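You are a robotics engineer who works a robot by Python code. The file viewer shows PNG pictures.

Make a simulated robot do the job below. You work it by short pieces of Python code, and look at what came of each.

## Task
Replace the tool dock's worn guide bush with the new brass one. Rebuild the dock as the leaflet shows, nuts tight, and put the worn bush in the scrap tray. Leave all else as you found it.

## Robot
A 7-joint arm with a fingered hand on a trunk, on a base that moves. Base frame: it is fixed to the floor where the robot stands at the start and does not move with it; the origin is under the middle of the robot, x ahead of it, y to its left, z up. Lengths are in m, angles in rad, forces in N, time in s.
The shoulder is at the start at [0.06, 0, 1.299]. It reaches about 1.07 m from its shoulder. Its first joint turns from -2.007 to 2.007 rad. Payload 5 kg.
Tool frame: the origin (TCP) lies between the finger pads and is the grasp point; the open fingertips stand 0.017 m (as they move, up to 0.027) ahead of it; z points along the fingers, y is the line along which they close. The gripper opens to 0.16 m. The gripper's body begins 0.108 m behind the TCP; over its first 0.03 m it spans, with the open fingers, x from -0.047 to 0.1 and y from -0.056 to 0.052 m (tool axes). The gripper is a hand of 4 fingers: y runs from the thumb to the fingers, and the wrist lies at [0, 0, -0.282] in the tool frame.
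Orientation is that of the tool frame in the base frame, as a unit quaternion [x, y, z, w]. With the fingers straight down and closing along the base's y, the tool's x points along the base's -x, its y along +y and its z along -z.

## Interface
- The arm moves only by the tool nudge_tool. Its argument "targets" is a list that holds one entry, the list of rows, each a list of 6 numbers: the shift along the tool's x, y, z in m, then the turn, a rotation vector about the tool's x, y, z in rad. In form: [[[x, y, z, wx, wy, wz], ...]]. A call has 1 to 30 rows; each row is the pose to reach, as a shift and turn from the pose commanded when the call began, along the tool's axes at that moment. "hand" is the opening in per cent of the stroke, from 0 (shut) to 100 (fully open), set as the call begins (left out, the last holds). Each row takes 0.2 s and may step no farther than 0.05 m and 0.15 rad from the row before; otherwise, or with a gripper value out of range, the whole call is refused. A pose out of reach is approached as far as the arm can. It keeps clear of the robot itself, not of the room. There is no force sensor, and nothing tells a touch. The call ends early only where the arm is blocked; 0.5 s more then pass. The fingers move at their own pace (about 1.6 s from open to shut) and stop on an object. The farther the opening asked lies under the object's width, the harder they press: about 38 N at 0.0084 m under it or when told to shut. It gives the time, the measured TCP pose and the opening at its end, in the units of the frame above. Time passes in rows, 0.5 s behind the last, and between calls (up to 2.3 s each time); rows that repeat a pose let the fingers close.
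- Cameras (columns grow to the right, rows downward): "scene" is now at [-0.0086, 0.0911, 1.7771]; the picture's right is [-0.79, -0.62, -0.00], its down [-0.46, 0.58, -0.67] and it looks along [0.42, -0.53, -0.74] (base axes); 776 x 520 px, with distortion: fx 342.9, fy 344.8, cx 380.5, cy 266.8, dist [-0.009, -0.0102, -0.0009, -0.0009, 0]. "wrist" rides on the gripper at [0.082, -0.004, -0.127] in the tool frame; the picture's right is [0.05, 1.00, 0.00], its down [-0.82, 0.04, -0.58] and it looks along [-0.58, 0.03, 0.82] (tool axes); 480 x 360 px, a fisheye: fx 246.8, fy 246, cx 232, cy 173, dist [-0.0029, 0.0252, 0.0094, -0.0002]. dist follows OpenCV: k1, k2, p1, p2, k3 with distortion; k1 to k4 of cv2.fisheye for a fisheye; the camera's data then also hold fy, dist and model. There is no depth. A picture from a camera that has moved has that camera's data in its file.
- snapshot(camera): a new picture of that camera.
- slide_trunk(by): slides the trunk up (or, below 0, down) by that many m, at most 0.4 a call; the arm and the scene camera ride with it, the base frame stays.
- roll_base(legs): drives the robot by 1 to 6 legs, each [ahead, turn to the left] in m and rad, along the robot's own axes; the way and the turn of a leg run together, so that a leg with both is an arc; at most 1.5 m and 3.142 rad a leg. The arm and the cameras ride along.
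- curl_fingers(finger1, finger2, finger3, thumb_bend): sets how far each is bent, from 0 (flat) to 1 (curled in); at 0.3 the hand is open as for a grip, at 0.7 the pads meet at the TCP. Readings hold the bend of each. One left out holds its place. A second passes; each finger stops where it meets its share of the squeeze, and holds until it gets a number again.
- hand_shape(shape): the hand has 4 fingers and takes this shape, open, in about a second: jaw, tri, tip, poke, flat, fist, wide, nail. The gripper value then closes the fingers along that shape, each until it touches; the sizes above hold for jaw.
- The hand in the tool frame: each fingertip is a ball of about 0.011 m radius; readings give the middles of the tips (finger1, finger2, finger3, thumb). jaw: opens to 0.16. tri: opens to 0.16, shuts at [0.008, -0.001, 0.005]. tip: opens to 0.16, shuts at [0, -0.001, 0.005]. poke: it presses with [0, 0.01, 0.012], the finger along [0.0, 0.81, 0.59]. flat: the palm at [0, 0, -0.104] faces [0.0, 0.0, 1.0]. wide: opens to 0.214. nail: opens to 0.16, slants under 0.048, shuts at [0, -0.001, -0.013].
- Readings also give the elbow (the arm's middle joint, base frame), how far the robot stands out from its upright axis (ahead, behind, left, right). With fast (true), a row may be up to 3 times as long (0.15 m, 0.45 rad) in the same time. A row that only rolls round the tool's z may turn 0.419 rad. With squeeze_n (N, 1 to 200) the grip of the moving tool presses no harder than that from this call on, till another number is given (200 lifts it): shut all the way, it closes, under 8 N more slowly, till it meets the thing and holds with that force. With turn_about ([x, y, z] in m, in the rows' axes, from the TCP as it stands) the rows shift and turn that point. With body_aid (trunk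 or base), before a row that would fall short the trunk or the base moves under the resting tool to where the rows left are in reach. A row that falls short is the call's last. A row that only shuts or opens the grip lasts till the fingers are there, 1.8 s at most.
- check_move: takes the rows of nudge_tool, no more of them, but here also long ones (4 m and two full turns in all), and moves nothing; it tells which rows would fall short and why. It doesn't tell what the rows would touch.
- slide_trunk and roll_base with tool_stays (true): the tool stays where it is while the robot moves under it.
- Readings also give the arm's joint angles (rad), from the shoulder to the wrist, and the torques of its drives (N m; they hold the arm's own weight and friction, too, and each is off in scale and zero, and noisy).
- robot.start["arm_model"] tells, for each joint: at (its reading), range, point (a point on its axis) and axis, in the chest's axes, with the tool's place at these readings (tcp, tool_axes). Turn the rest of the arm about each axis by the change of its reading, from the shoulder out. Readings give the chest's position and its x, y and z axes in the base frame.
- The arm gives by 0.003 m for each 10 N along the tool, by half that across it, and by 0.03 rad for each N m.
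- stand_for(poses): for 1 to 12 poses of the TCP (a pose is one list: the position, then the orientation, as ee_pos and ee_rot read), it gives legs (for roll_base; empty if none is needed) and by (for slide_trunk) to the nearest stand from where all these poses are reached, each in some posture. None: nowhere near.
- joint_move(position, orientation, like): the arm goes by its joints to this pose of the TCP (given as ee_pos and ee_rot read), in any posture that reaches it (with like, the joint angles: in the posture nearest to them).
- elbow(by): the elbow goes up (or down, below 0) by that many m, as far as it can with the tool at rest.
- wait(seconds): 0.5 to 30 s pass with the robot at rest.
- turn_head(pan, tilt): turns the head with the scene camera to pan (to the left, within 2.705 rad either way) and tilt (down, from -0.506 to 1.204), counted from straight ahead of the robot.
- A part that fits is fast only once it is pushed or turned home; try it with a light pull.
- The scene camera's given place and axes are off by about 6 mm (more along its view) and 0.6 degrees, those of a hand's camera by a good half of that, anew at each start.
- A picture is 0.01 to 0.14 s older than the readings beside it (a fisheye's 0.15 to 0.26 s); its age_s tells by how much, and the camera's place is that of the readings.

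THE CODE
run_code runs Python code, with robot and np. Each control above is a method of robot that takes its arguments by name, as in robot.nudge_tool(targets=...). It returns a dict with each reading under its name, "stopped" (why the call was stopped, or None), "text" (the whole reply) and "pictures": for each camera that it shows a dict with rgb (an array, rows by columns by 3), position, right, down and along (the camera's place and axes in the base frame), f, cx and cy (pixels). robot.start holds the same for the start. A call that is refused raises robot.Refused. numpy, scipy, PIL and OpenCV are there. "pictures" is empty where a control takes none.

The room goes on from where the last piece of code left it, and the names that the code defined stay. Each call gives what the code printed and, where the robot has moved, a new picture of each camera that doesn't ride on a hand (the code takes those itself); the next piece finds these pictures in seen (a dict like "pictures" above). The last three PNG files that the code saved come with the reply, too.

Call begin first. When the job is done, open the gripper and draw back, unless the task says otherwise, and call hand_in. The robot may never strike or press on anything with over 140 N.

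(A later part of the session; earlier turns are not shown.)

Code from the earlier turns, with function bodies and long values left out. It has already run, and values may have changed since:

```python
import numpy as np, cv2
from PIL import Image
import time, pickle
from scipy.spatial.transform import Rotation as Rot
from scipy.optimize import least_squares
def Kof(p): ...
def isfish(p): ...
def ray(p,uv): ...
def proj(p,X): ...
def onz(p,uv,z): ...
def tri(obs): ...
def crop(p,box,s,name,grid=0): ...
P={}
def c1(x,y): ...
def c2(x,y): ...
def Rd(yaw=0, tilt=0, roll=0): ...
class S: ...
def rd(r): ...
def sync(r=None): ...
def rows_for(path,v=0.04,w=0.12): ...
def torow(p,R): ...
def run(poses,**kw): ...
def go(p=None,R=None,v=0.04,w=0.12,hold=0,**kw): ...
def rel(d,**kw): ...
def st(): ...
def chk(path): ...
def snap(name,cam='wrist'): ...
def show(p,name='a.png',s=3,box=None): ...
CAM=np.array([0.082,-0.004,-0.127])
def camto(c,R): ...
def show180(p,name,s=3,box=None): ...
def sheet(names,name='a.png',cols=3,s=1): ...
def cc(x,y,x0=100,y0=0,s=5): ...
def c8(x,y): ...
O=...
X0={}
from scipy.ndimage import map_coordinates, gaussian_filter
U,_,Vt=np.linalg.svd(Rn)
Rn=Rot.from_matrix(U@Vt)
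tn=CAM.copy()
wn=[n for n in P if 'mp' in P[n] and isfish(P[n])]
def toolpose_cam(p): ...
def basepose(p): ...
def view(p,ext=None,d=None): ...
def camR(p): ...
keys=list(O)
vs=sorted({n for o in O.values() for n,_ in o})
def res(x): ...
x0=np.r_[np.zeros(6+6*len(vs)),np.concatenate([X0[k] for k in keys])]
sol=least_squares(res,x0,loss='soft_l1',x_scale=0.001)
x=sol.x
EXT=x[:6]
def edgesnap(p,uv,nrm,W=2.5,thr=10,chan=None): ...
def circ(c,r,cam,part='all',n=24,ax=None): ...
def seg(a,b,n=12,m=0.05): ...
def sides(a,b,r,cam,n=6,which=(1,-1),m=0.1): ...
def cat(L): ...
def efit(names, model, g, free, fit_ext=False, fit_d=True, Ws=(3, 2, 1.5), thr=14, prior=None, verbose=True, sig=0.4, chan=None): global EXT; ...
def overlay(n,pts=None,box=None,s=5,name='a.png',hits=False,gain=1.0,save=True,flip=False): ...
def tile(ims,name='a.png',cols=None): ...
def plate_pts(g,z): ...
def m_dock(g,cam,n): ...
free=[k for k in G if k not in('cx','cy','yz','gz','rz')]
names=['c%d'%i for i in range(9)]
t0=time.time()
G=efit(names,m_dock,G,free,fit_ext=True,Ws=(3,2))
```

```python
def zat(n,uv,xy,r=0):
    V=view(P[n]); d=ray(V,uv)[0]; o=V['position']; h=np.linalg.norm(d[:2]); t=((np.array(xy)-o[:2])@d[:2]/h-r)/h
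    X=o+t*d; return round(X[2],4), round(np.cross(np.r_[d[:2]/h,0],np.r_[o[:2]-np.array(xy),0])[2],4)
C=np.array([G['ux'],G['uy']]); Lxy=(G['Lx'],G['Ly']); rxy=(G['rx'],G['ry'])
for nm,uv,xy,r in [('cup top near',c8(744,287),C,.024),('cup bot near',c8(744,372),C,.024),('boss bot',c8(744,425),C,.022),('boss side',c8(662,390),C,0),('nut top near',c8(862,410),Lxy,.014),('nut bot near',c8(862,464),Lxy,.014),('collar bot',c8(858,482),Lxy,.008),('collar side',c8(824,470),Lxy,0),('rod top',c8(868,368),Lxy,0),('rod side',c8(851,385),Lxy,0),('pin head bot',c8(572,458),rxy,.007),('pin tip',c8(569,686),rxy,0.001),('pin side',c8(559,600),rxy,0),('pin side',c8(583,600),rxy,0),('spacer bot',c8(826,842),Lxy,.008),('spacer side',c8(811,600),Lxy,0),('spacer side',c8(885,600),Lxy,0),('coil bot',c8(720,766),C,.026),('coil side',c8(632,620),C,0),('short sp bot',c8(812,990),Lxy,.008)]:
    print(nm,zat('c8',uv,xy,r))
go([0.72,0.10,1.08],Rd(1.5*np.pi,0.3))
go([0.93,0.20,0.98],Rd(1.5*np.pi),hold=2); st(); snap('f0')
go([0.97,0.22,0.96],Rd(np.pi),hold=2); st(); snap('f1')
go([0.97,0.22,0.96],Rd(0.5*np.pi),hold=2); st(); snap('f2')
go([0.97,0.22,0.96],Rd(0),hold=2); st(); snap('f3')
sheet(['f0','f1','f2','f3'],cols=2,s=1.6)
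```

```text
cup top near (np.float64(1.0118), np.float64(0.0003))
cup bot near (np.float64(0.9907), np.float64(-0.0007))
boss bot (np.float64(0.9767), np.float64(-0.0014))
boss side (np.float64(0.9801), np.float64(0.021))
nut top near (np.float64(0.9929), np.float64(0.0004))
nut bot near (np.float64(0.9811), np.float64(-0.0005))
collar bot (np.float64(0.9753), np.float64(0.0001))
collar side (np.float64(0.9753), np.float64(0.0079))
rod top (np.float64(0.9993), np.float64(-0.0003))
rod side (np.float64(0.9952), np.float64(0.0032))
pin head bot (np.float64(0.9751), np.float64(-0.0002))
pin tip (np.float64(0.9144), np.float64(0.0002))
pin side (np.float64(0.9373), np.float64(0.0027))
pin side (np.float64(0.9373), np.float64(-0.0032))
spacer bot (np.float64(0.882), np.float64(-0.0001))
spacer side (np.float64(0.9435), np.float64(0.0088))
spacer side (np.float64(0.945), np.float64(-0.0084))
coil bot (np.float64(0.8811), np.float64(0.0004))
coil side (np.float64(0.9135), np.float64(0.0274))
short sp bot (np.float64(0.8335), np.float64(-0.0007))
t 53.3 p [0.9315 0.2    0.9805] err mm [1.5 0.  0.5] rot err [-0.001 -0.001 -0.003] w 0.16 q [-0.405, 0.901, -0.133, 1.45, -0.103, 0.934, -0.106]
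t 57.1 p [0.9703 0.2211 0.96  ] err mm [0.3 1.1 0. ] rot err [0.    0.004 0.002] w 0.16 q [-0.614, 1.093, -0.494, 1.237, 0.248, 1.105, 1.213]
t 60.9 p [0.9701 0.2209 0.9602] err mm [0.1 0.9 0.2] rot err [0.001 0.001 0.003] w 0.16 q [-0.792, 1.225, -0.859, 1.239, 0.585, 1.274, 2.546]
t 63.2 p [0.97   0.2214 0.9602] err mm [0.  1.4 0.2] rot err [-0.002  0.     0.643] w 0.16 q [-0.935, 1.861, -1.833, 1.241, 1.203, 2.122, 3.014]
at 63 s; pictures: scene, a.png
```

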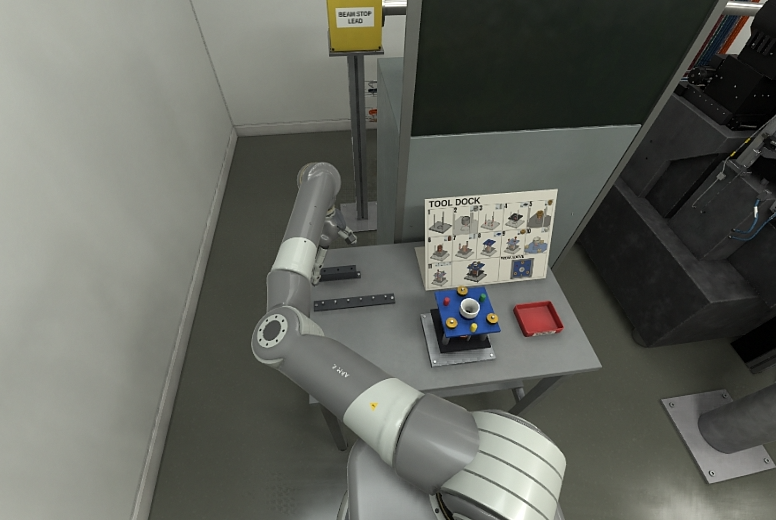

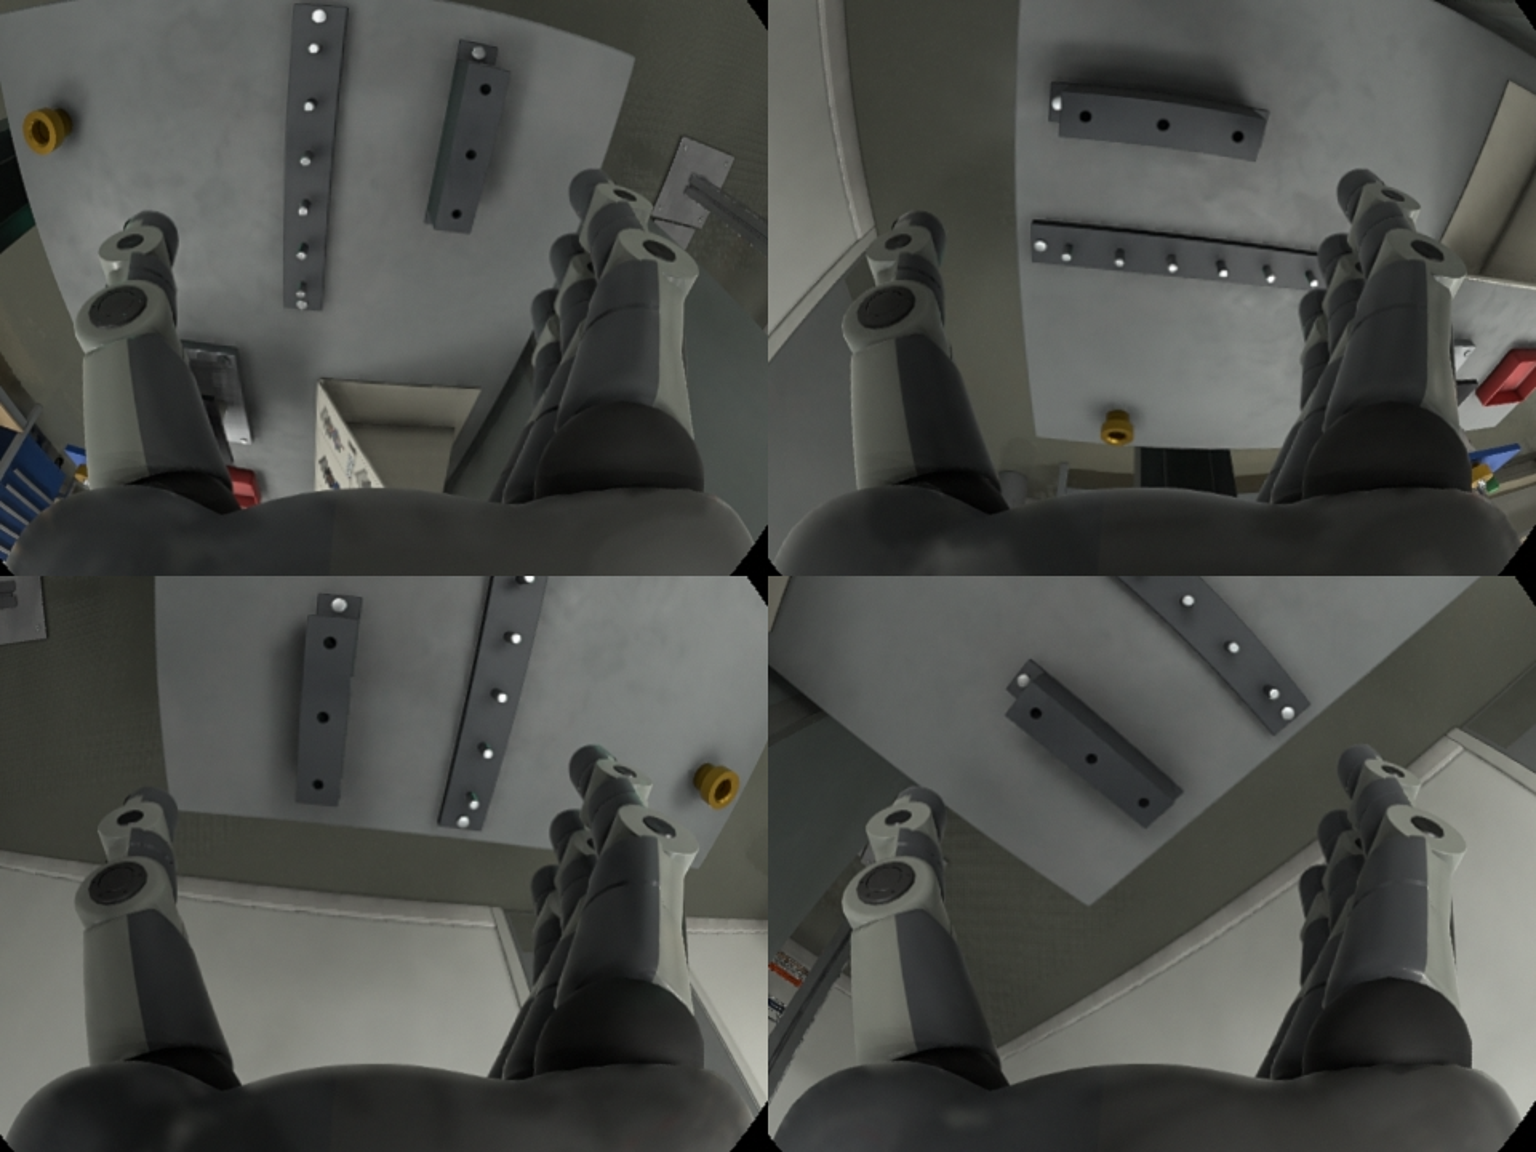

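```python
print(S.r['text']); print([k for k in S.r])
def run(poses,tol=0.012,**kw):
    while poses:
        k=0
        while k<min(30,len(poses)) and (S.cR.inv()*poses[k][1]).magnitude()<3.0: k+=1
        ch,poses=poses[:k],poses[k:]
        r=rd(robot.nudge_tool(targets=[[torow(*q) for q in ch]],**kw))
        S.cp,S.cR=ch[-1][0].copy(),ch[-1][1]
        first=r['text'].split('\n')[0]
        if not first.startswith('time'): print('MSG:',first)
        if r['stopped'] or np.linalg.norm(S.p-S.cp)>tol or (S.R*S.cR.inv()).magnitude()>0.08:
            print('STOPPED/SHORT',r['stopped']); print(r['text']); S.cp=S.p.copy(); S.cR=S.R; raise RuntimeError('stopped')
    return r
sync()
go([0.95,0.2,1.0],Rd(np.pi/2),hold=1); st()
go([0.90,0.2,1.03],Rd(np.pi),hold=1); st()
def sh(x,y): return np.array([(x%768)/1.6-0.5,(y%576)/1.6-0.5])
Of={'h1':[('f0',sh(485.5,89.5)),('f1',sh(1085.5,116.5)),('f2',sh(318,784.5)),('f3',sh(1143.5,802.5))],
'h2':[('f0',sh(470.5,154.5)),('f1',sh(1163.5,125)),('f2',sh(323,717.5)),('f3',sh(1091,758.5))],
'h3':[('f0',sh(456,213.5)),('f1',sh(1237.5,136.5)),('f2',sh(329.5,643)),('f3',sh(1035.5,713))],
's1':[('f0',sh(313.5,48.5)),('f1',sh(1066.5,257)),('f2',sh(474,804.5)),('f3',sh(1274,694))],
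's2':[('f0',sh(308.5,106)),('f1',sh(1119,262)),('f2',sh(487.5,753.5)),('f3',sh(1234,648))],
's3':[('f0',sh(305,161)),('f1',sh(1171.5,267.5)),('f2',sh(502,698)),('f3',sh(1188,601))],
's4':[('f0',sh(302.5,211)),('f1',sh(1222,272.5)),('f2',sh(516,638))],
's5':[('f0',sh(301.5,255)),('f1',sh(1269.5,277.5))],
'bush':[('f0',sh(41,131)),('f1',sh(1118,432)),('f2',sh(722,789))],
'corner':[('f0',sh(635,58)),('f3',sh(1088,906))]}
for k,o in Of.items():
    X,e=tri([(view(P[n]),np.array(uv,float)) for n,uv in o]); X0[k]=X; print(k,X,np.array(e).ravel())
```

```text
time: 63.2
ee_pos: [0.97, 0.2214, 0.9602]
ee_rot: [-0.316, 0.949, -0.001, 0.0]
width: 0.16
shape: jaw
bend: [0.3, 0.3, 0.3, 0.3]
fingertips: [[0.0298, 0.0904, 0.0057], [-0.0004, 0.0893, 0.0055], [-0.0306, 0.0898, 0.006], [0.0, -0.0916, 0.0037]]
joint angles: [-0.935, 1.861, -1.833, 1.241, 1.203, 2.122, 3.014]
joint torques: [0.69, -30.0, -11.15, 3.76, -0.12, 0.09, 0.16]
elbow: [0.5899, 0.3136, 1.1976]
out of reach, approached as far as the arm can: row 9 (row 9: the arm would meet the robot's body; short by 0.0 m and 0.087 rad)
joints allow a turn about the tool's z of: [0.0, -6.283]
trunk travel left (down, up): [-0.908, 0.082]
robot x, y, heading: [0.2516, 0.0604, -0.082]
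stands out: [0.783, 0.302, 0.362, 0.345]
chest position: [0.2536, 0.0603, 1.299]
chest axes: [[0.9965, -0.0838, 0.0], [0.0838, 0.9965, -0.0004], [0.0001, 0.0004, 1.0]]
head pan, tilt: [-0.099, 0.901]
['stopped', 'text', 'time', 'ee_pos', 'ee_rot', 'width', 'shape', 'bend', 'fingertips', 'joint angles', 'joint torques', 'elbow', 'out of reach, approached as far as the arm can', "joints allow a turn about the tool's z of", 'trunk travel left (down, up)', 'robot x, y, heading', 'stands out', 'chest position', 'chest axes', 'head pan, tilt', 'pictures']
t 65.9 p [0.95   0.1996 1.    ] err mm [ 0.  -0.4  0. ] rot err [ 0.004 -0.001  0.003] w 0.16 q [-0.997, 1.691, -1.688, 1.381, 1.03, 2.044, 1.998]
t 69.3 p [0.8988 0.1992 1.0298] err mm [-1.2 -0.8 -0.2] rot err [ 0.004 -0.002  0.   ] w 0.16 q [-1.117, 1.398, -1.435, 1.588, 0.874, 1.723, 0.511]
h1 [1.0003 0.2514 0.8604] [-1.8 -0.4 -0.1 -0.3 -0.1  0.7 -1.5  0.5]
h2 [0.9971 0.2066 0.8602] [-1.5 -0.1 -0.5 -0.3 -0.1  0.5 -1.4  0.5]
h3 [0.9941 0.162  0.8597] [-1.1 -0.1 -0.5 -0.4  0.1  0.6 -1.5  0.4]
s1 [0.8919 0.2686 0.8433] [-1.7  0.1 -0.1 -0.3 -0.3  0.7 -1.4  0.1]
s2 [0.8889 0.2294 0.8423] [-1.4  0.1 -0.  -0.4 -0.1  0.9 -1.5  0.1]
s3 [0.8862 0.1897 0.8426] [-1.2 -0.   0.2 -0.3 -0.3  0.9 -1.3  0. ]
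s4 [0.8836 0.1495 0.8421] [-0.8  0.1  0.7 -0.3 -0.6  0.8]
s5 [0.8826 0.112  0.8449] [-0.   0.1 -0.1 -0.1]
bush [0.6574 0.2265 0.8434] [-0.7  0.6 -0.3  0.2 -0.9 -0.4]
corner [1.1304 0.2952 0.8222] [-1.1 -0.6 -0.7  0.7]
at 69 s; pictures: scene
```

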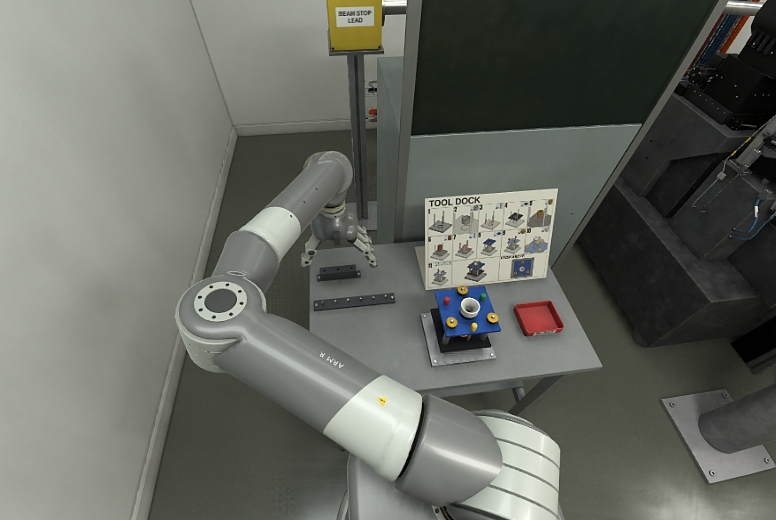

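```python
def hand(h,n=1,**kw):
    return run([(S.cp,S.cR)]*n,hand=h,**kw)
def ft(): print('w',S.r['width'],'bend',S.r['bend'],np.round(np.array(S.r['fingertips'])*1e3,1).tolist())
rd(robot.elbow(by=0.2)); st(); print(S.r['elbow'])
for shp in ['tri','tip']:
    rd(robot.hand_shape(shape=shp)); print(shp); ft()
    for h in [40,25,17,9]:
        hand(h); ft()
    snap('t_'+shp)
sheet(['t_tri','t_tip'],cols=2,s=1.6)
```

```text
t 72.2 p [0.9004 0.1989 1.0291] err mm [ 0.4 -1.1 -0.9] rot err [ 0.004 -0.002  0.   ] w 0.16 q [-0.475, 0.752, -0.211, 1.587, -0.054, 0.96, 1.417]
[0.5858, 0.1593, 1.5486]
tri
w 0.16 bend [0.3, 0.3, 0.02, 0.27] [[29.8, 90.4, 5.7], [-0.4, 89.3, 5.5], [-30.3, 123.0, -12.5], [0.0, -92.9, 4.3]]
w 0.0641 bend [0.54, 0.54, 0.06, 0.54] [[29.9, 41.8, 6.9], [0.0, 42.2, 6.2], [-30.1, 118.1, -8.7], [0.2, -45.5, 4.3]]
w 0.0389 bend [0.6, 0.6, 0.02, 0.6] [[29.1, 30.4, 5.4], [0.1, 30.5, 5.8], [-30.4, 124.1, -13.9], [-0.2, -30.9, 3.3]]
w 0.0262 bend [0.63, 0.64, 0.03, 0.64] [[29.9, 23.5, 6.2], [0.0, 23.6, 6.1], [-30.3, 122.3, -11.8], [0.2, -26.0, 4.3]]
w 0.0134 bend [0.66, 0.67, 0.05, 0.67] [[30.3, 17.9, 5.2], [-0.2, 17.4, 6.2], [-29.5, 118.9, -9.2], [0.1, -19.2, 3.9]]
tip
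w 0.1593 bend [0.05, 0.31, 0.08, 0.31] [[29.8, 120.4, -11.3], [0.1, 89.5, 7.3], [-30.3, 114.6, -7.0], [-0.3, -90.1, 6.7]]
w 0.0648 bend [0.06, 0.54, 0.04, 0.54] [[30.4, 118.0, -9.1], [0.3, 41.8, 6.0], [-29.9, 121.2, -11.5], [-0.6, -44.9, 4.4]]
w 0.038 bend [0.03, 0.61, 0.05, 0.6] [[30.3, 120.7, -11.7], [-0.2, 28.9, 5.8], [-29.8, 118.1, -10.0], [-0.3, -31.5, 4.2]]
w 0.027 bend [0.02, 0.63, 0.02, 0.63] [[29.9, 123.8, -14.0], [0.3, 23.2, 7.7], [-30.1, 123.7, -14.6], [-0.6, -26.2, 4.8]]
w 0.0134 bend [0.02, 0.7, 0.03, 0.66] [[30.3, 123.3, -13.1], [0.1, 10.6, 4.1], [-30.4, 122.4, -12.8], [-0.7, -16.5, 1.5]]
at 86 s; pictures: scene, a.png
```

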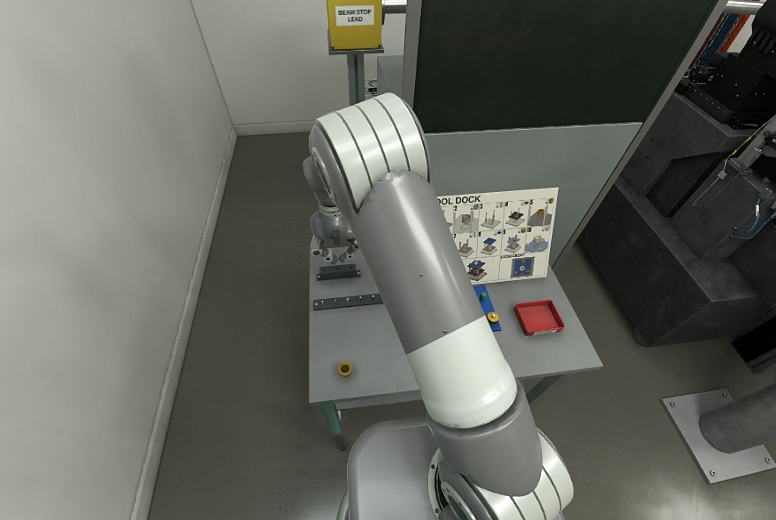

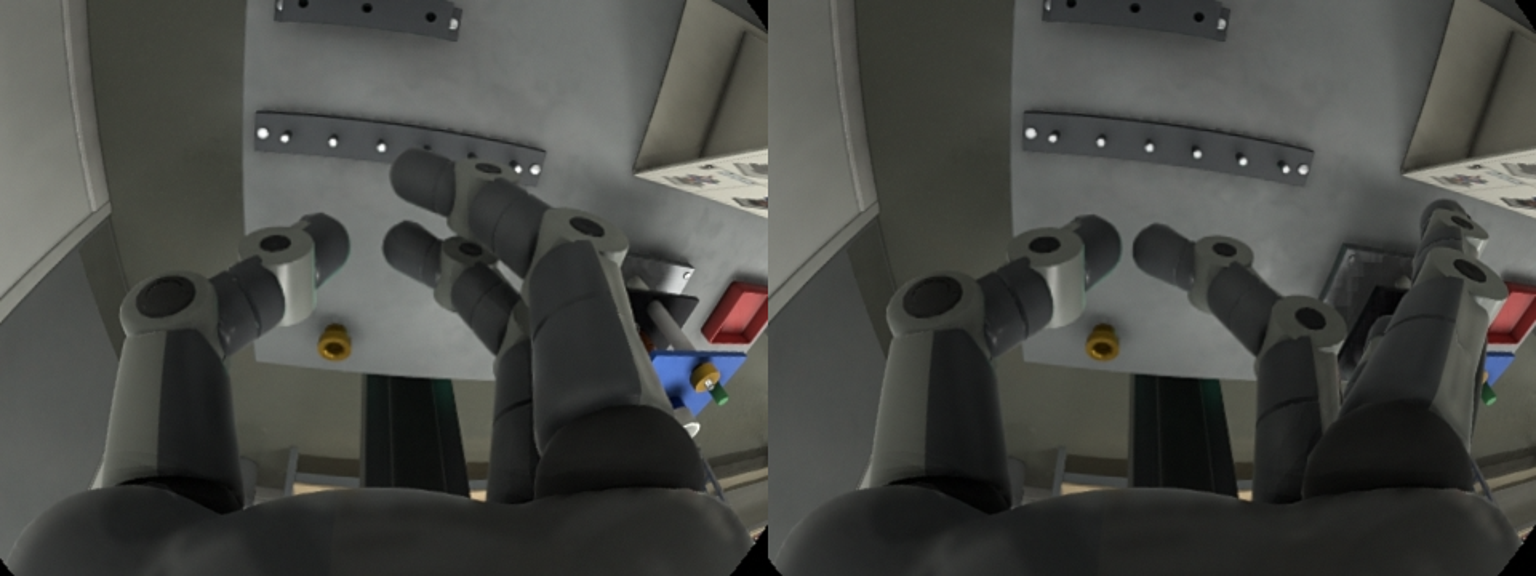

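```python
rd(robot.wait(seconds=1)); ft()
hand(20); ft(); hand(9); ft(); rd(robot.wait(seconds=1)); ft(); hand(22); ft()
def m_blk(g,cam,n):
    L=[circ([g['x%d'%i],g['y%d'%i],g['z']],g['r'],cam,'all',10) for i in (1,2,3)]
    L+=[circ([g['sx%d'%i],g['sy%d'%i],g['sz']],g['sr'],cam,'far',6) for i in (1,2,3)]
    return cat(L)
B=dict(z=0.860,r=0.0036,sz=0.843,sr=0.003)
for i in (1,2,3): B['x%d'%i],B['y%d'%i]=X0['h%d'%i][:2]; B['sx%d'%i],B['sy%d'%i]=X0['s%d'%i][:2]
# initial per-view offsets from the picked points
for n in ['f0','f1','f2','f3']:
    ob=[(X0[k],uv) for k,o in Of.items() for m,uv in o if m==n]
    f=lambda d: np.r_[np.concatenate([(proj(view(P[n],EXT,d),X)[0]-uv)/0.4 for X,uv in ob]),d/np.array([.0006]*3+[.002]*3)]
    P[n]['d']=least_squares(f,np.zeros(6),x_scale=0.001).x
B=efit(['f0','f1','f2','f3'],m_blk,B,list(B),Ws=(1.5,1.2),thr=8)
for n in ['f0','f1','f2','f3']: print(np.round(P[n]['d']*1e3,1))
tile([overlay(n,m_blk(B,view(P[n])['position'],n)[0],s=5,save=False,gain=1.5) for n in ['f1','f2']])
```

```text
w 0.0144 bend [0.01, 0.67, 0.01, 0.66] [[30.0, 123.8, -14.2], [0.7, 16.4, 6.1], [-29.6, 124.5, -15.1], [0.1, -19.5, 3.9]]
w 0.032 bend [0.01, 0.62, 0.01, 0.62] [[30.0, 123.8, -14.2], [0.7, 25.2, 5.8], [-29.6, 124.5, -15.1], [-0.8, -28.4, 4.5]]
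w 0.0142 bend [0.02, 0.67, 0.02, 0.66] [[30.0, 123.2, -12.1], [-0.2, 16.4, 6.1], [-29.7, 123.7, -14.3], [0.0, -19.1, 4.1]]
w 0.0151 bend [0.02, 0.67, 0.02, 0.66] [[29.7, 122.1, -12.5], [-0.2, 16.6, 6.4], [-29.6, 123.9, -15.0], [0.1, -20.0, 4.4]]
w 0.0354 bend [0.02, 0.61, 0.02, 0.61] [[29.7, 122.1, -12.5], [0.0, 28.2, 6.4], [-29.6, 123.9, -15.0], [-0.1, -30.4, 3.9]]
n [48, 48, 48, 48] rms 0.45 z=860.6(1.0) r=3.4(0.0) sz=843.6(1.2) sr=2.9(0.1) x1=1000.3(0.4) y1=251.4(0.4) sx1=891.8(0.5) sy1=268.7(0.5) x2=997.2(0.4) y2=206.7(0.3) sx2=889.1(0.5) sy2=229.0(0.4) x3=994.1(0.4) y3=162.1(0.4) sx3=886.4(0.5) sy3=189.4(0.4)
[-1.5  0.  -0.1 -0.1  2.3  1.4]
[ 0.2  0.4 -0.6  0.3 -0.1 -0.1]
[ 0.1  0.7  0.   0.6 -0.6 -0.3]
[ 1.2 -1.1  0.6 -1.1 -1.2 -0.6]
at 91 s; pictures: scene, a.png
```

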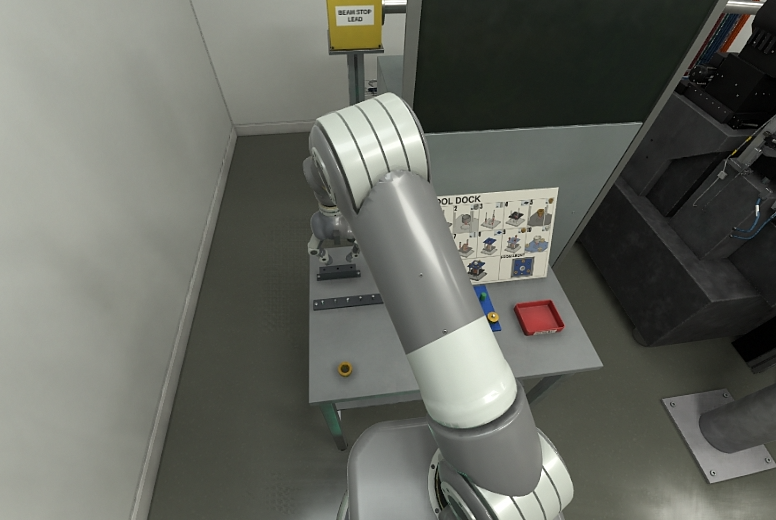

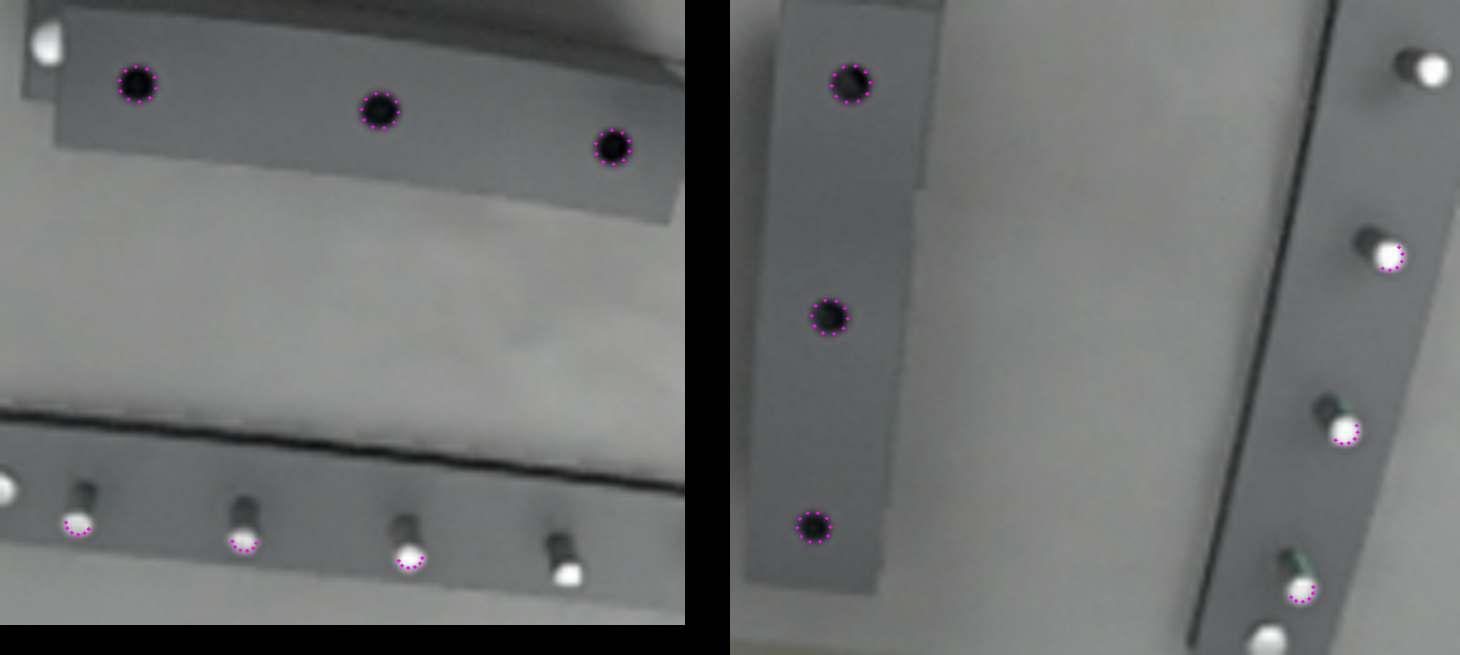

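```python
TH=-0.069
PC=np.array([0,-0.0013,0.005])
HAVE=dict(y=1,g=1,r=1,cup=1,R=1,L=1,B=1,plate=1)
def m_top(g,cam,n):
    L=[]; H=P[n].get('have',HAVE)
    for k in 'RLB':
        if H[k]: L.append(circ([g[k+'x'],g[k+'y'],g[k+'z']],g['nr'],cam))
    for k in 'ygr':
        if H[k]: L.append(circ([g[k+'x'],g[k+'y'],g['hz']],g['hr'],cam,'far',8))
    if H['cup']: L.append(circ([g['ux'],g['uy'],g['uz']],g['ur'],cam,'far'))
    c=plate_pts(g,g['pz']); cb=plate_pts(g,g['pz']-g['pt'])
    if 'near' not in P[n]:
        P[n]['near']=[np.cross(c[(i+1)%4]-c[i],cam-c[i])[2]>0 for i in range(4)]
    for i in range(4):
        q=cb if P[n]['near'][i] else c
        L.append(seg(q[i],q[(i+1)%4],16))
    return cat(L)
def locate(n,model,g,Ws=(3,2,1.2),thr=14):
    P[n].setdefault('have',dict(HAVE))
    efit([n],model,g,[],Ws=Ws,thr=thr,verbose=False); V=view(P[n])
    print(n,'hits',len(P[n]['hits']),'d',np.round(P[n]['d']*1e3,1),'true-cmd mm',np.round((V['tp']-P[n]['cp'])*1e3,1),'rot',np.round((V['tR']*P[n]['cR'].inv()).as_rotvec()*1e3,1))
    return V
def at(X,R,pt=PC): return np.array(X,float)-R.apply(pt)
Ry=Rd(np.pi+TH)
go([0.80,0.05,1.10],Ry)
go(at([G['yx'],G['yy'],1.08],Ry),Ry)
go(at([G['yx'],G['yy'],1.02],Ry),Ry,v=0.015,hold=2); st()
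snap('a'); V=locate('a',m_top,G); print('pinch',V['tp']+V['tR'].apply(PC))
tips=V['tp']+V['tR'].apply(np.array(S.r['fingertips'])[[1,3]])
overlay('a',np.vstack([m_top(G,V['position'],'a')[0],tips]),s=4)
```

```text
t 95.6 p [ 0.6501 -0.1114  1.0262] err mm [-1.7  0.2  1.2] rot err [ 0.     0.004 -0.001] w 0.0357 q [0.051, 0.37, -0.349, 2.34, 0.134, 0.545, 0.796]
a hits 126 d [ 1.1 -0.5 -1.2 -2.   0.3  2.1] true-cmd mm [-0.9  0.6  0. ] rot [-0.7  4.7  0.8]
pinch [ 0.651  -0.1097  1.02  ]
at 96 s; pictures: scene, a.png
```

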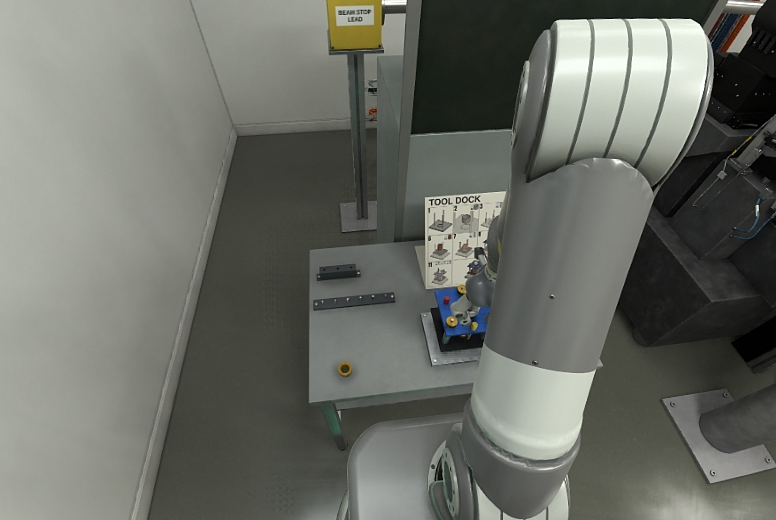

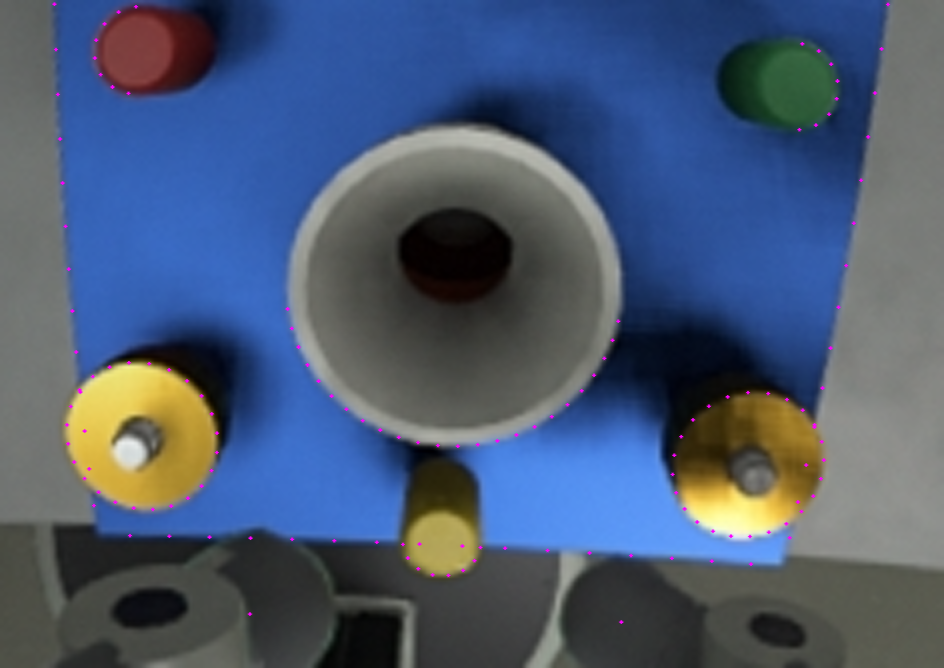

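```python
PC=np.array([0,-0.0003,0.005])
def corr(V,X,pt=PC): return np.array(X,float)-(V['tp']+V['tR'].apply(pt))
d=corr(V,[G['yx'],G['yy'],0.9885]); print(d)
rel(d,v=0.008,hold=2); st()
snap('a'); V=locate('a',m_top,G); print('pinch',V['tp']+V['tR'].apply(PC))
tips=V['tp']+V['tR'].apply(np.array(S.r['fingertips'])[[1,3]])
overlay('a',np.vstack([m_top(G,V['position'],'a')[0],tips]),s=4,box=(100,60,370,230))
```

```text
[ 0.001   0.0004 -0.0315]
t 96.8 p [ 0.6521 -0.1107  0.9929] err mm [-0.7  0.4 -0.6] rot err [-0.002  0.002 -0.001] w 0.0357 q [0.099, 0.454, -0.295, 2.335, 0.22, 0.452, 0.766]
a hits 106 d [ 0.  -1.   0.2 -1.3 -1.4  0.5] true-cmd mm [-0.9  0.   0.3] rot [-2.5  2.1 -1.3]
pinch [ 0.6519 -0.1108  0.9888]
at 97 s; pictures: scene, a.png
```

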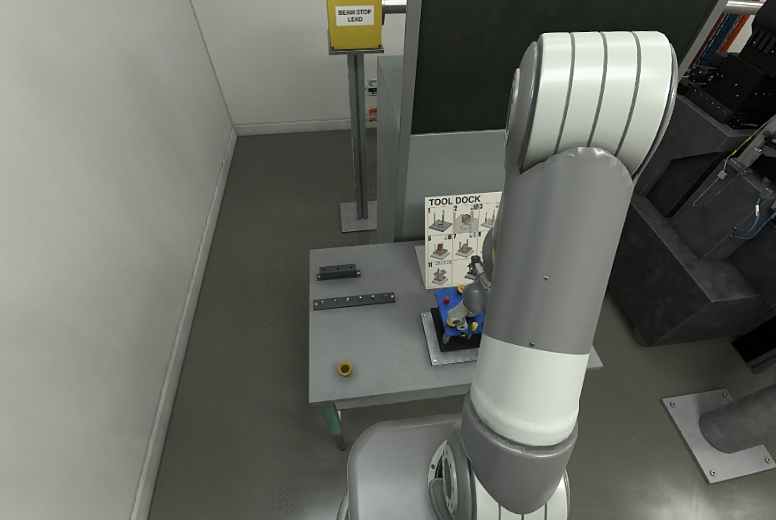

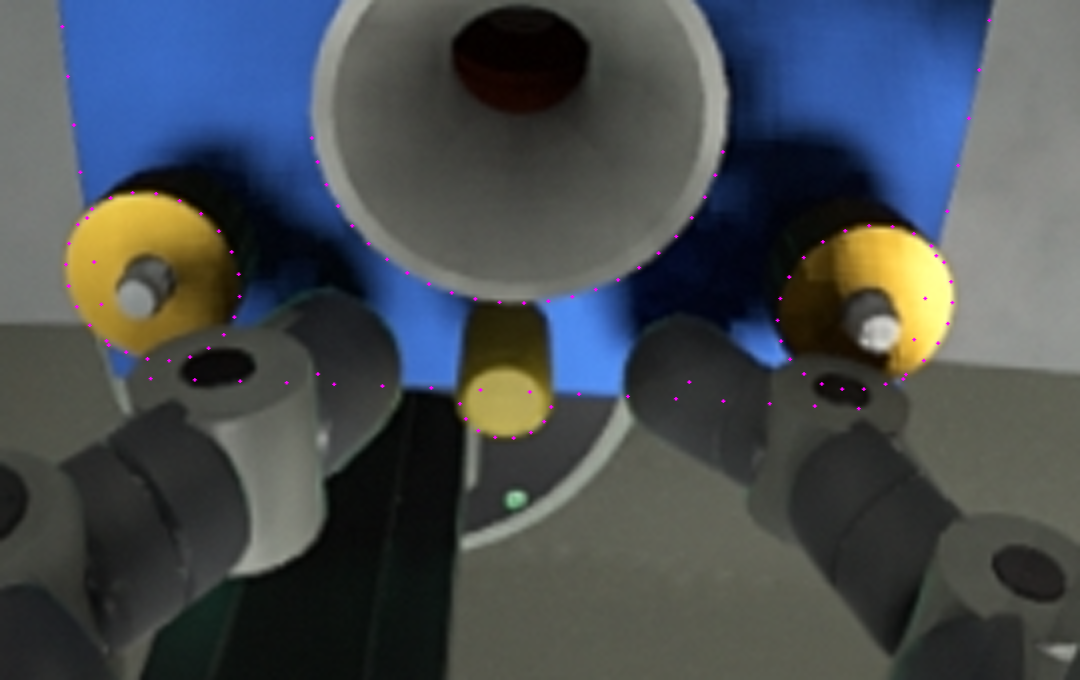

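```python
hand(0,n=1,squeeze_n=10); hand(0,n=4); ft(); snap('a')
rel([0,0,0.03],v=0.006,hold=1); ft(); snap('b')
tile([overlay(n,None,s=5,box=(160,60,300,200),save=False) for n in 'ab'])
```

```text
w 0.0128 bend [0.24, 0.69, 0.24, 0.67] [[29.9, 98.7, 2.6], [0.2, 13.6, 5.0], [-29.7, 97.3, 3.9], [0.0, -17.6, 3.1]]
w 0.0128 bend [0.26, 0.69, 0.27, 0.67] [[29.2, 94.1, 5.2], [0.2, 13.6, 5.0], [-30.0, 95.6, 3.7], [0.0, -17.6, 3.1]]
at 101 s; pictures: scene, a.png
```

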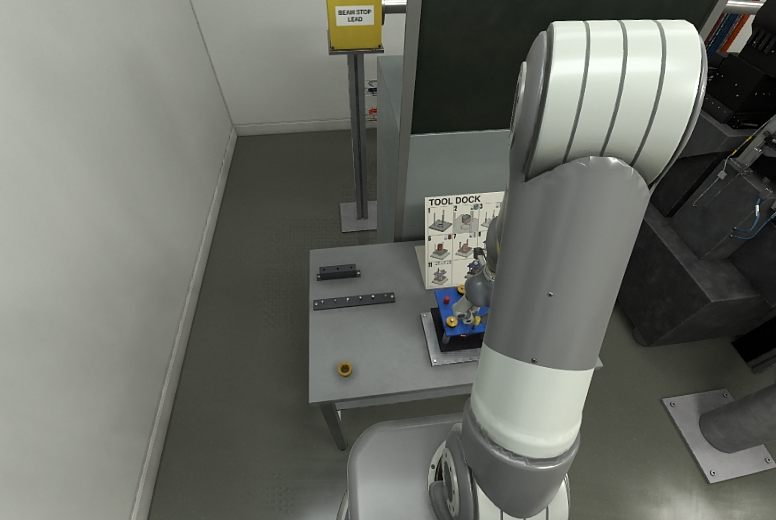

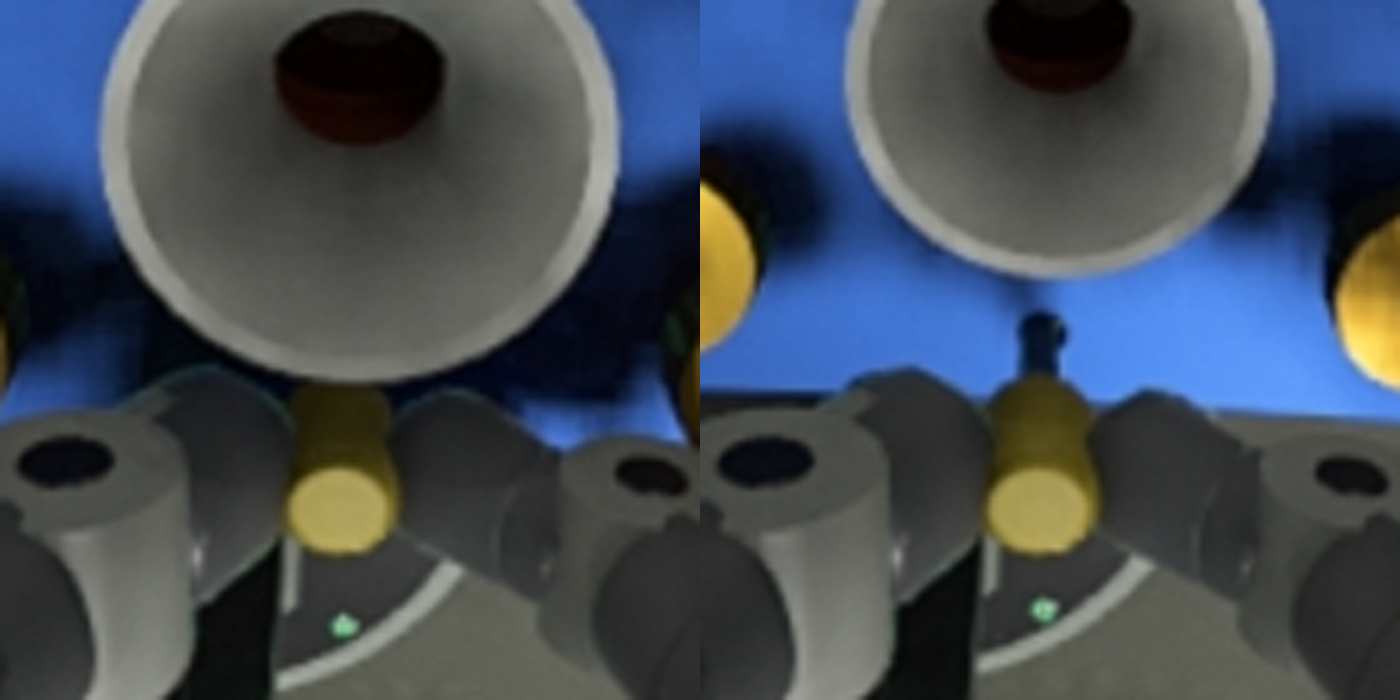

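```python
HAVE['y']=0
rel([0,0,0.04],v=0.008,hold=2); snap('y_out'); V=locate('y_out',m_top,G)
rel([0,0,0.06],v=0.02,hold=2); snap('y_out2'); V=locate('y_out2',m_top,G)
Rb=Rd(1.5*np.pi+TH)
go([0.78,0.10,1.13],Rd(1.25*np.pi)); go(at([B['x1'],B['y1'],1.0],Rb),Rb)
go(at([B['x1'],B['y1'],0.8606+0.0745+0.012],Rb),Rb,v=0.015,hold=2); st(); ft(); snap('a')
tile([overlay(n,None,s=7,box=(195,70,265,180),save=False,gain=1.3) for n in ['y_out','y_out2','a']])
```

```text
y_out hits 129 d [ 0.2  0.6 -0.1 -0.8 -0.8  2. ] true-cmd mm [-0.7  0.5  1.3] rot [-1.1  1.8  1.1]
y_out2 hits 132 d [-0.2  0.9 -0.2  0.7  1.1  1. ] true-cmd mm [-0.1  1.   2.9] rot [0.7 3.5 0.5]
t 110.0 p [1.0001 0.2498 0.9521] err mm [-1.5 -1.5 -0. ] rot err [-0.    -0.     0.002] w 0.0127 q [-0.34, 1.127, 0.04, 1.044, -0.354, 1.14, 0.056]
w 0.0127 bend [0.26, 0.69, 0.27, 0.67] [[29.2, 94.1, 5.2], [0.2, 13.6, 5.0], [-30.0, 95.6, 3.7], [0.0, -17.6, 3.1]]
at 110 s; pictures: scene, a.png
```

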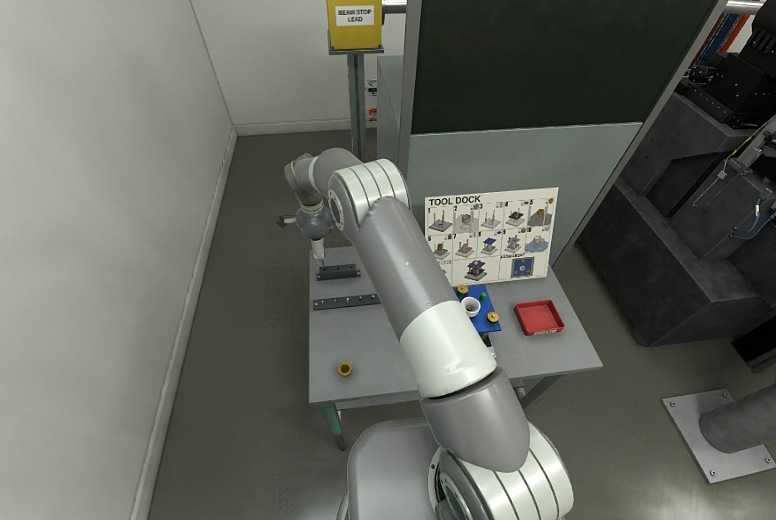

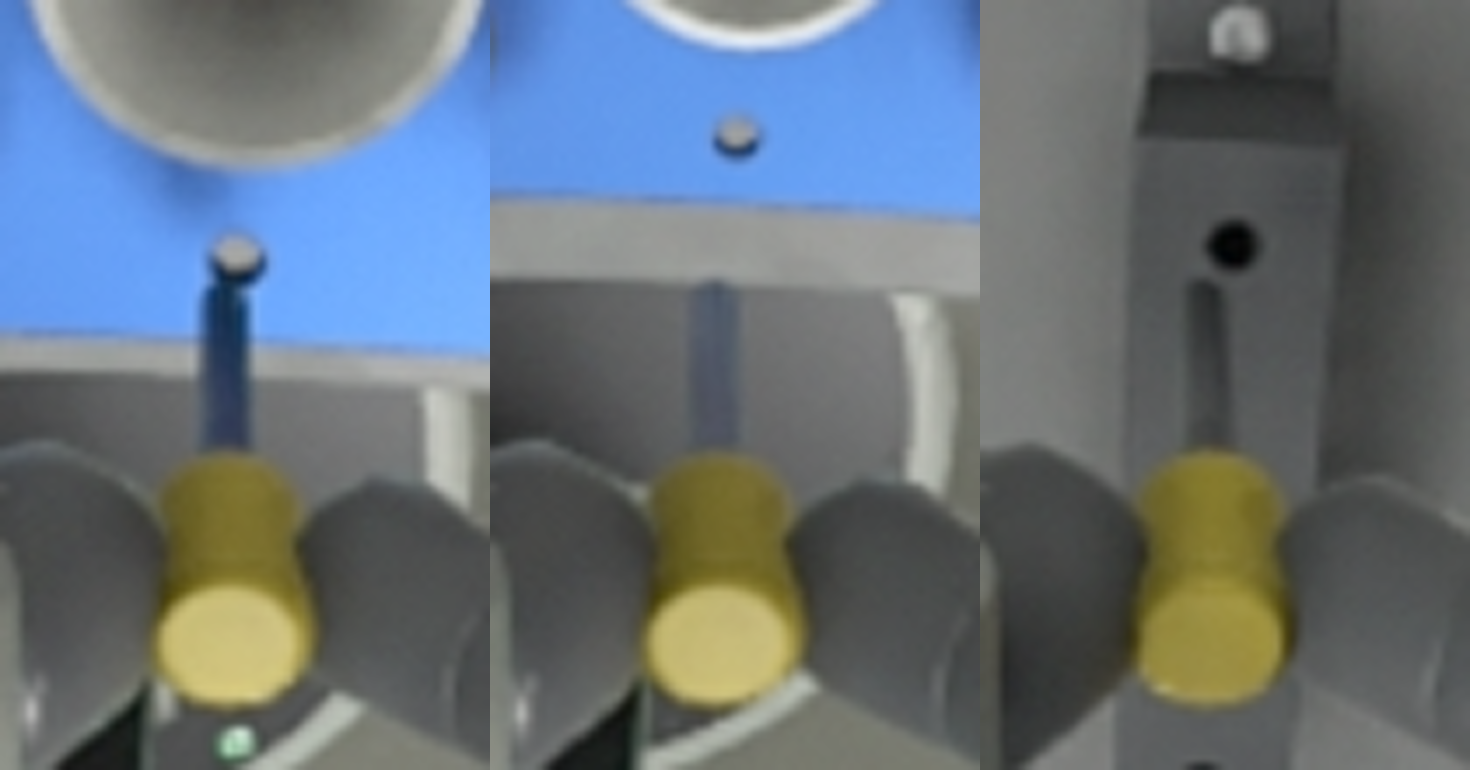

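```python
def toolview(n):
    p=dict(P[n]); p['bp']=(np.zeros(3),Rot.identity()); p['d']=np.zeros(6); P[n+'_T']=p; return n+'_T'
PL=0.0815; HL=0.0215
def pin_axis(g):
    top=np.array([g['tx'],g['ty'],g['tz']]); a=np.array([g['ex']-g['tx'],g['ey']-g['ty'],0]); a[2]=np.sqrt(PL**2-a[0]**2-a[1]**2); return top,a/PL
def m_pin(g,cam,n):
    top,a=pin_axis(g)
    return cat([circ(top+a*0.0005,0.0068,cam,'far',10,a),circ(top,0.0060,cam,'near',8,a),circ(top+a*HL,0.0070,cam,'near',10,a),sides(top+a*0.03,top+a*0.078,g['sr'],cam,10),circ(top+a*PL,g['er'],cam,(-0.6,0.6),5,a)])
def fitpin(n,g0=None,free=('tx','ty','tz','ex','ey')):
    g=dict(g0 or dict(tx=0,ty=0,tz=-0.0025,ex=0,ey=-0.001,sr=0.0028,er=0.002)); t=toolview(n)
    g=efit([t],m_pin,g,list(free),fit_d=False,Ws=(2.5,1.5,1.2),thr=5,prior={'tx':0.001,'tz':0.001,'ex':0.003})
    return g
gs={}
for n in ['y_out','a']: gs[n]=fitpin(n,free=('tx','ty','tz','ex','ey','sr'))
def m_holes(g,cam,n):
    return cat([circ([g['x%d'%i],g['y%d'%i],g['z']],g['r'],cam,'all',12) for i in P[n].get('holes',(1,2,3))])
def holefit(n,X,r,thr=8,W=(3,1.5,1.0),part='all'):
    f=lambda g,cam,n: circ([g['x'],g['y'],X[2]],r,cam,part,16)
    g=efit([n],f,dict(x=X[0],y=X[1]),['x','y'],fit_d=False,Ws=W,thr=thr); return np.array([g['x'],g['y'],X[2]])
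Hh=holefit('a',[B['x1'],B['y1'],B['z']],B['r']); V=view(P['a']); top,a=pin_axis(gs['a']); tip=V['tp']+V['tR'].apply(top+a*PL)
print('hole',Hh,'tip',tip,'diff',(Hh-tip)*1e3,'axis',V['tR'].apply(a))
tile([overlay(n+'_T',m_pin(gs[n],view(P[n+'_T'])['position'],n)[0],s=8,box=(205,90,255,180),save=False,gain=1.3) for n in ['y_out','a']]+[overlay('a',circ(Hh,B['r'],V['position'])[0],s=8,box=(205,90,255,180),save=False,gain=1.3)])
```

```text
n [49] rms 0.61 tx=-1.0(0.4) ty=-0.0(0.1) tz=-2.4(0.7) ex=1.7(0.4) ey=-2.2(0.1) sr=2.8(0.1)
n [49] rms 0.61 tx=0.0(0.4) ty=0.2(0.1) tz=-3.2(0.7) ex=0.1(0.3) ey=-1.7(0.1) sr=2.5(0.1)
n [16] rms 0.31 x=1001.5(0.1) y=251.9(0.1)
hole [1.0015 0.2519 0.8606] tip [0.9983 0.2503 0.8746] diff [  3.1514   1.5997 -14.0016] axis [-0.0231  0.0019 -0.9997]
at 110 s; pictures: a.png
```

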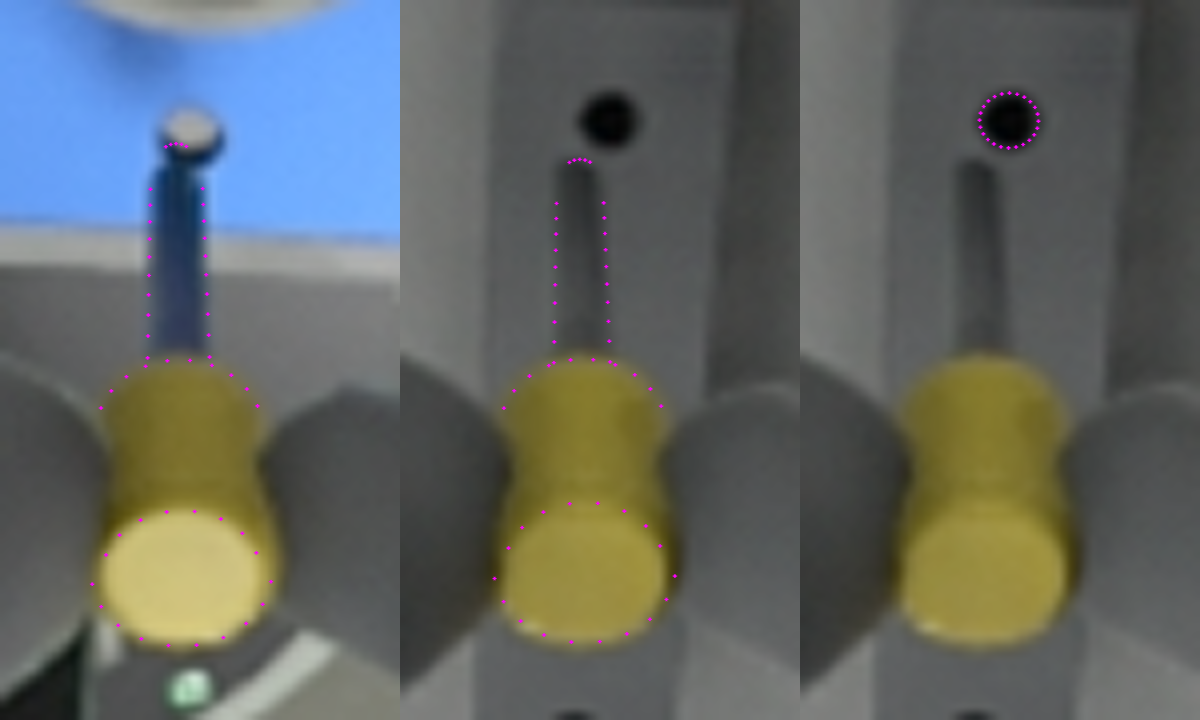

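```python
def level_and_move(V,pt,axis,X,frac=1.0):
    # pt, axis in tool frame; want axis straight down and pt at X
    aw=V['tR'].apply(axis); w=np.cross(aw,[0,0,-1.])*frac; dR=Rot.from_rotvec(w)
    newR=dR*V['tR']; newp=np.array(X)-newR.apply(pt)
    return S.cp+(newp-V['tp']), dR*S.cR
gp=gs['a']; top,a=pin_axis(gp)
p,R=level_and_move(V,top+a*PL,a,Hh+[0,0,0.006]); go(p,R,v=0.004,hold=2); st()
def pincheck(n,X,r,gp,fit=True):
    snap(n)
    if fit: gp=fitpin(n,gp)
    else: toolview(n)
    Hh=holefit(n,X,r); V=view(P[n]); top,a=pin_axis(gp); tip=V['tp']+V['tR'].apply(top+a*PL)
    print('hole',Hh,'tip',tip,'diff',(Hh-tip)*1e3,'in tool',V['tR'].inv().apply(Hh-tip)*1e3,'axis',V['tR'].apply(a))
    bx=(205,90,255,180)
    tile([overlay(n,None,s=8,box=bx,save=False,gain=1.3),overlay(n+'_T',m_pin(gp,view(P[n+'_T'])['position'],n)[0],s=8,box=bx,save=False,gain=1.3),overlay(n,circ(Hh,r,V['position'])[0],s=8,box=bx,save=False,gain=1.3)])
    return gp,Hh,Hh-tip,V
_,Hh,df,V=pincheck('b',Hh,B['r'],gp,fit=False)
```

```text
t 111.4 p [1.     0.2529 0.9427] err mm [-3.  -0.2 -1.4] rot err [-0.004  0.004  0.001] w 0.0127 q [-0.351, 1.133, 0.037, 1.059, -0.349, 1.091, 0.086]
n [12] rms 0.40 x=1000.7(0.2) y=251.6(0.2)
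hole [1.0007 0.2516 0.8606] tip [0.9996 0.2527 0.8652] diff [ 1.1359 -1.1145 -4.6881] in tool [-1.0122  1.1108  4.7173] axis [-0.0031 -0.0037 -1.    ]
at 111 s; pictures: scene, a.png
```

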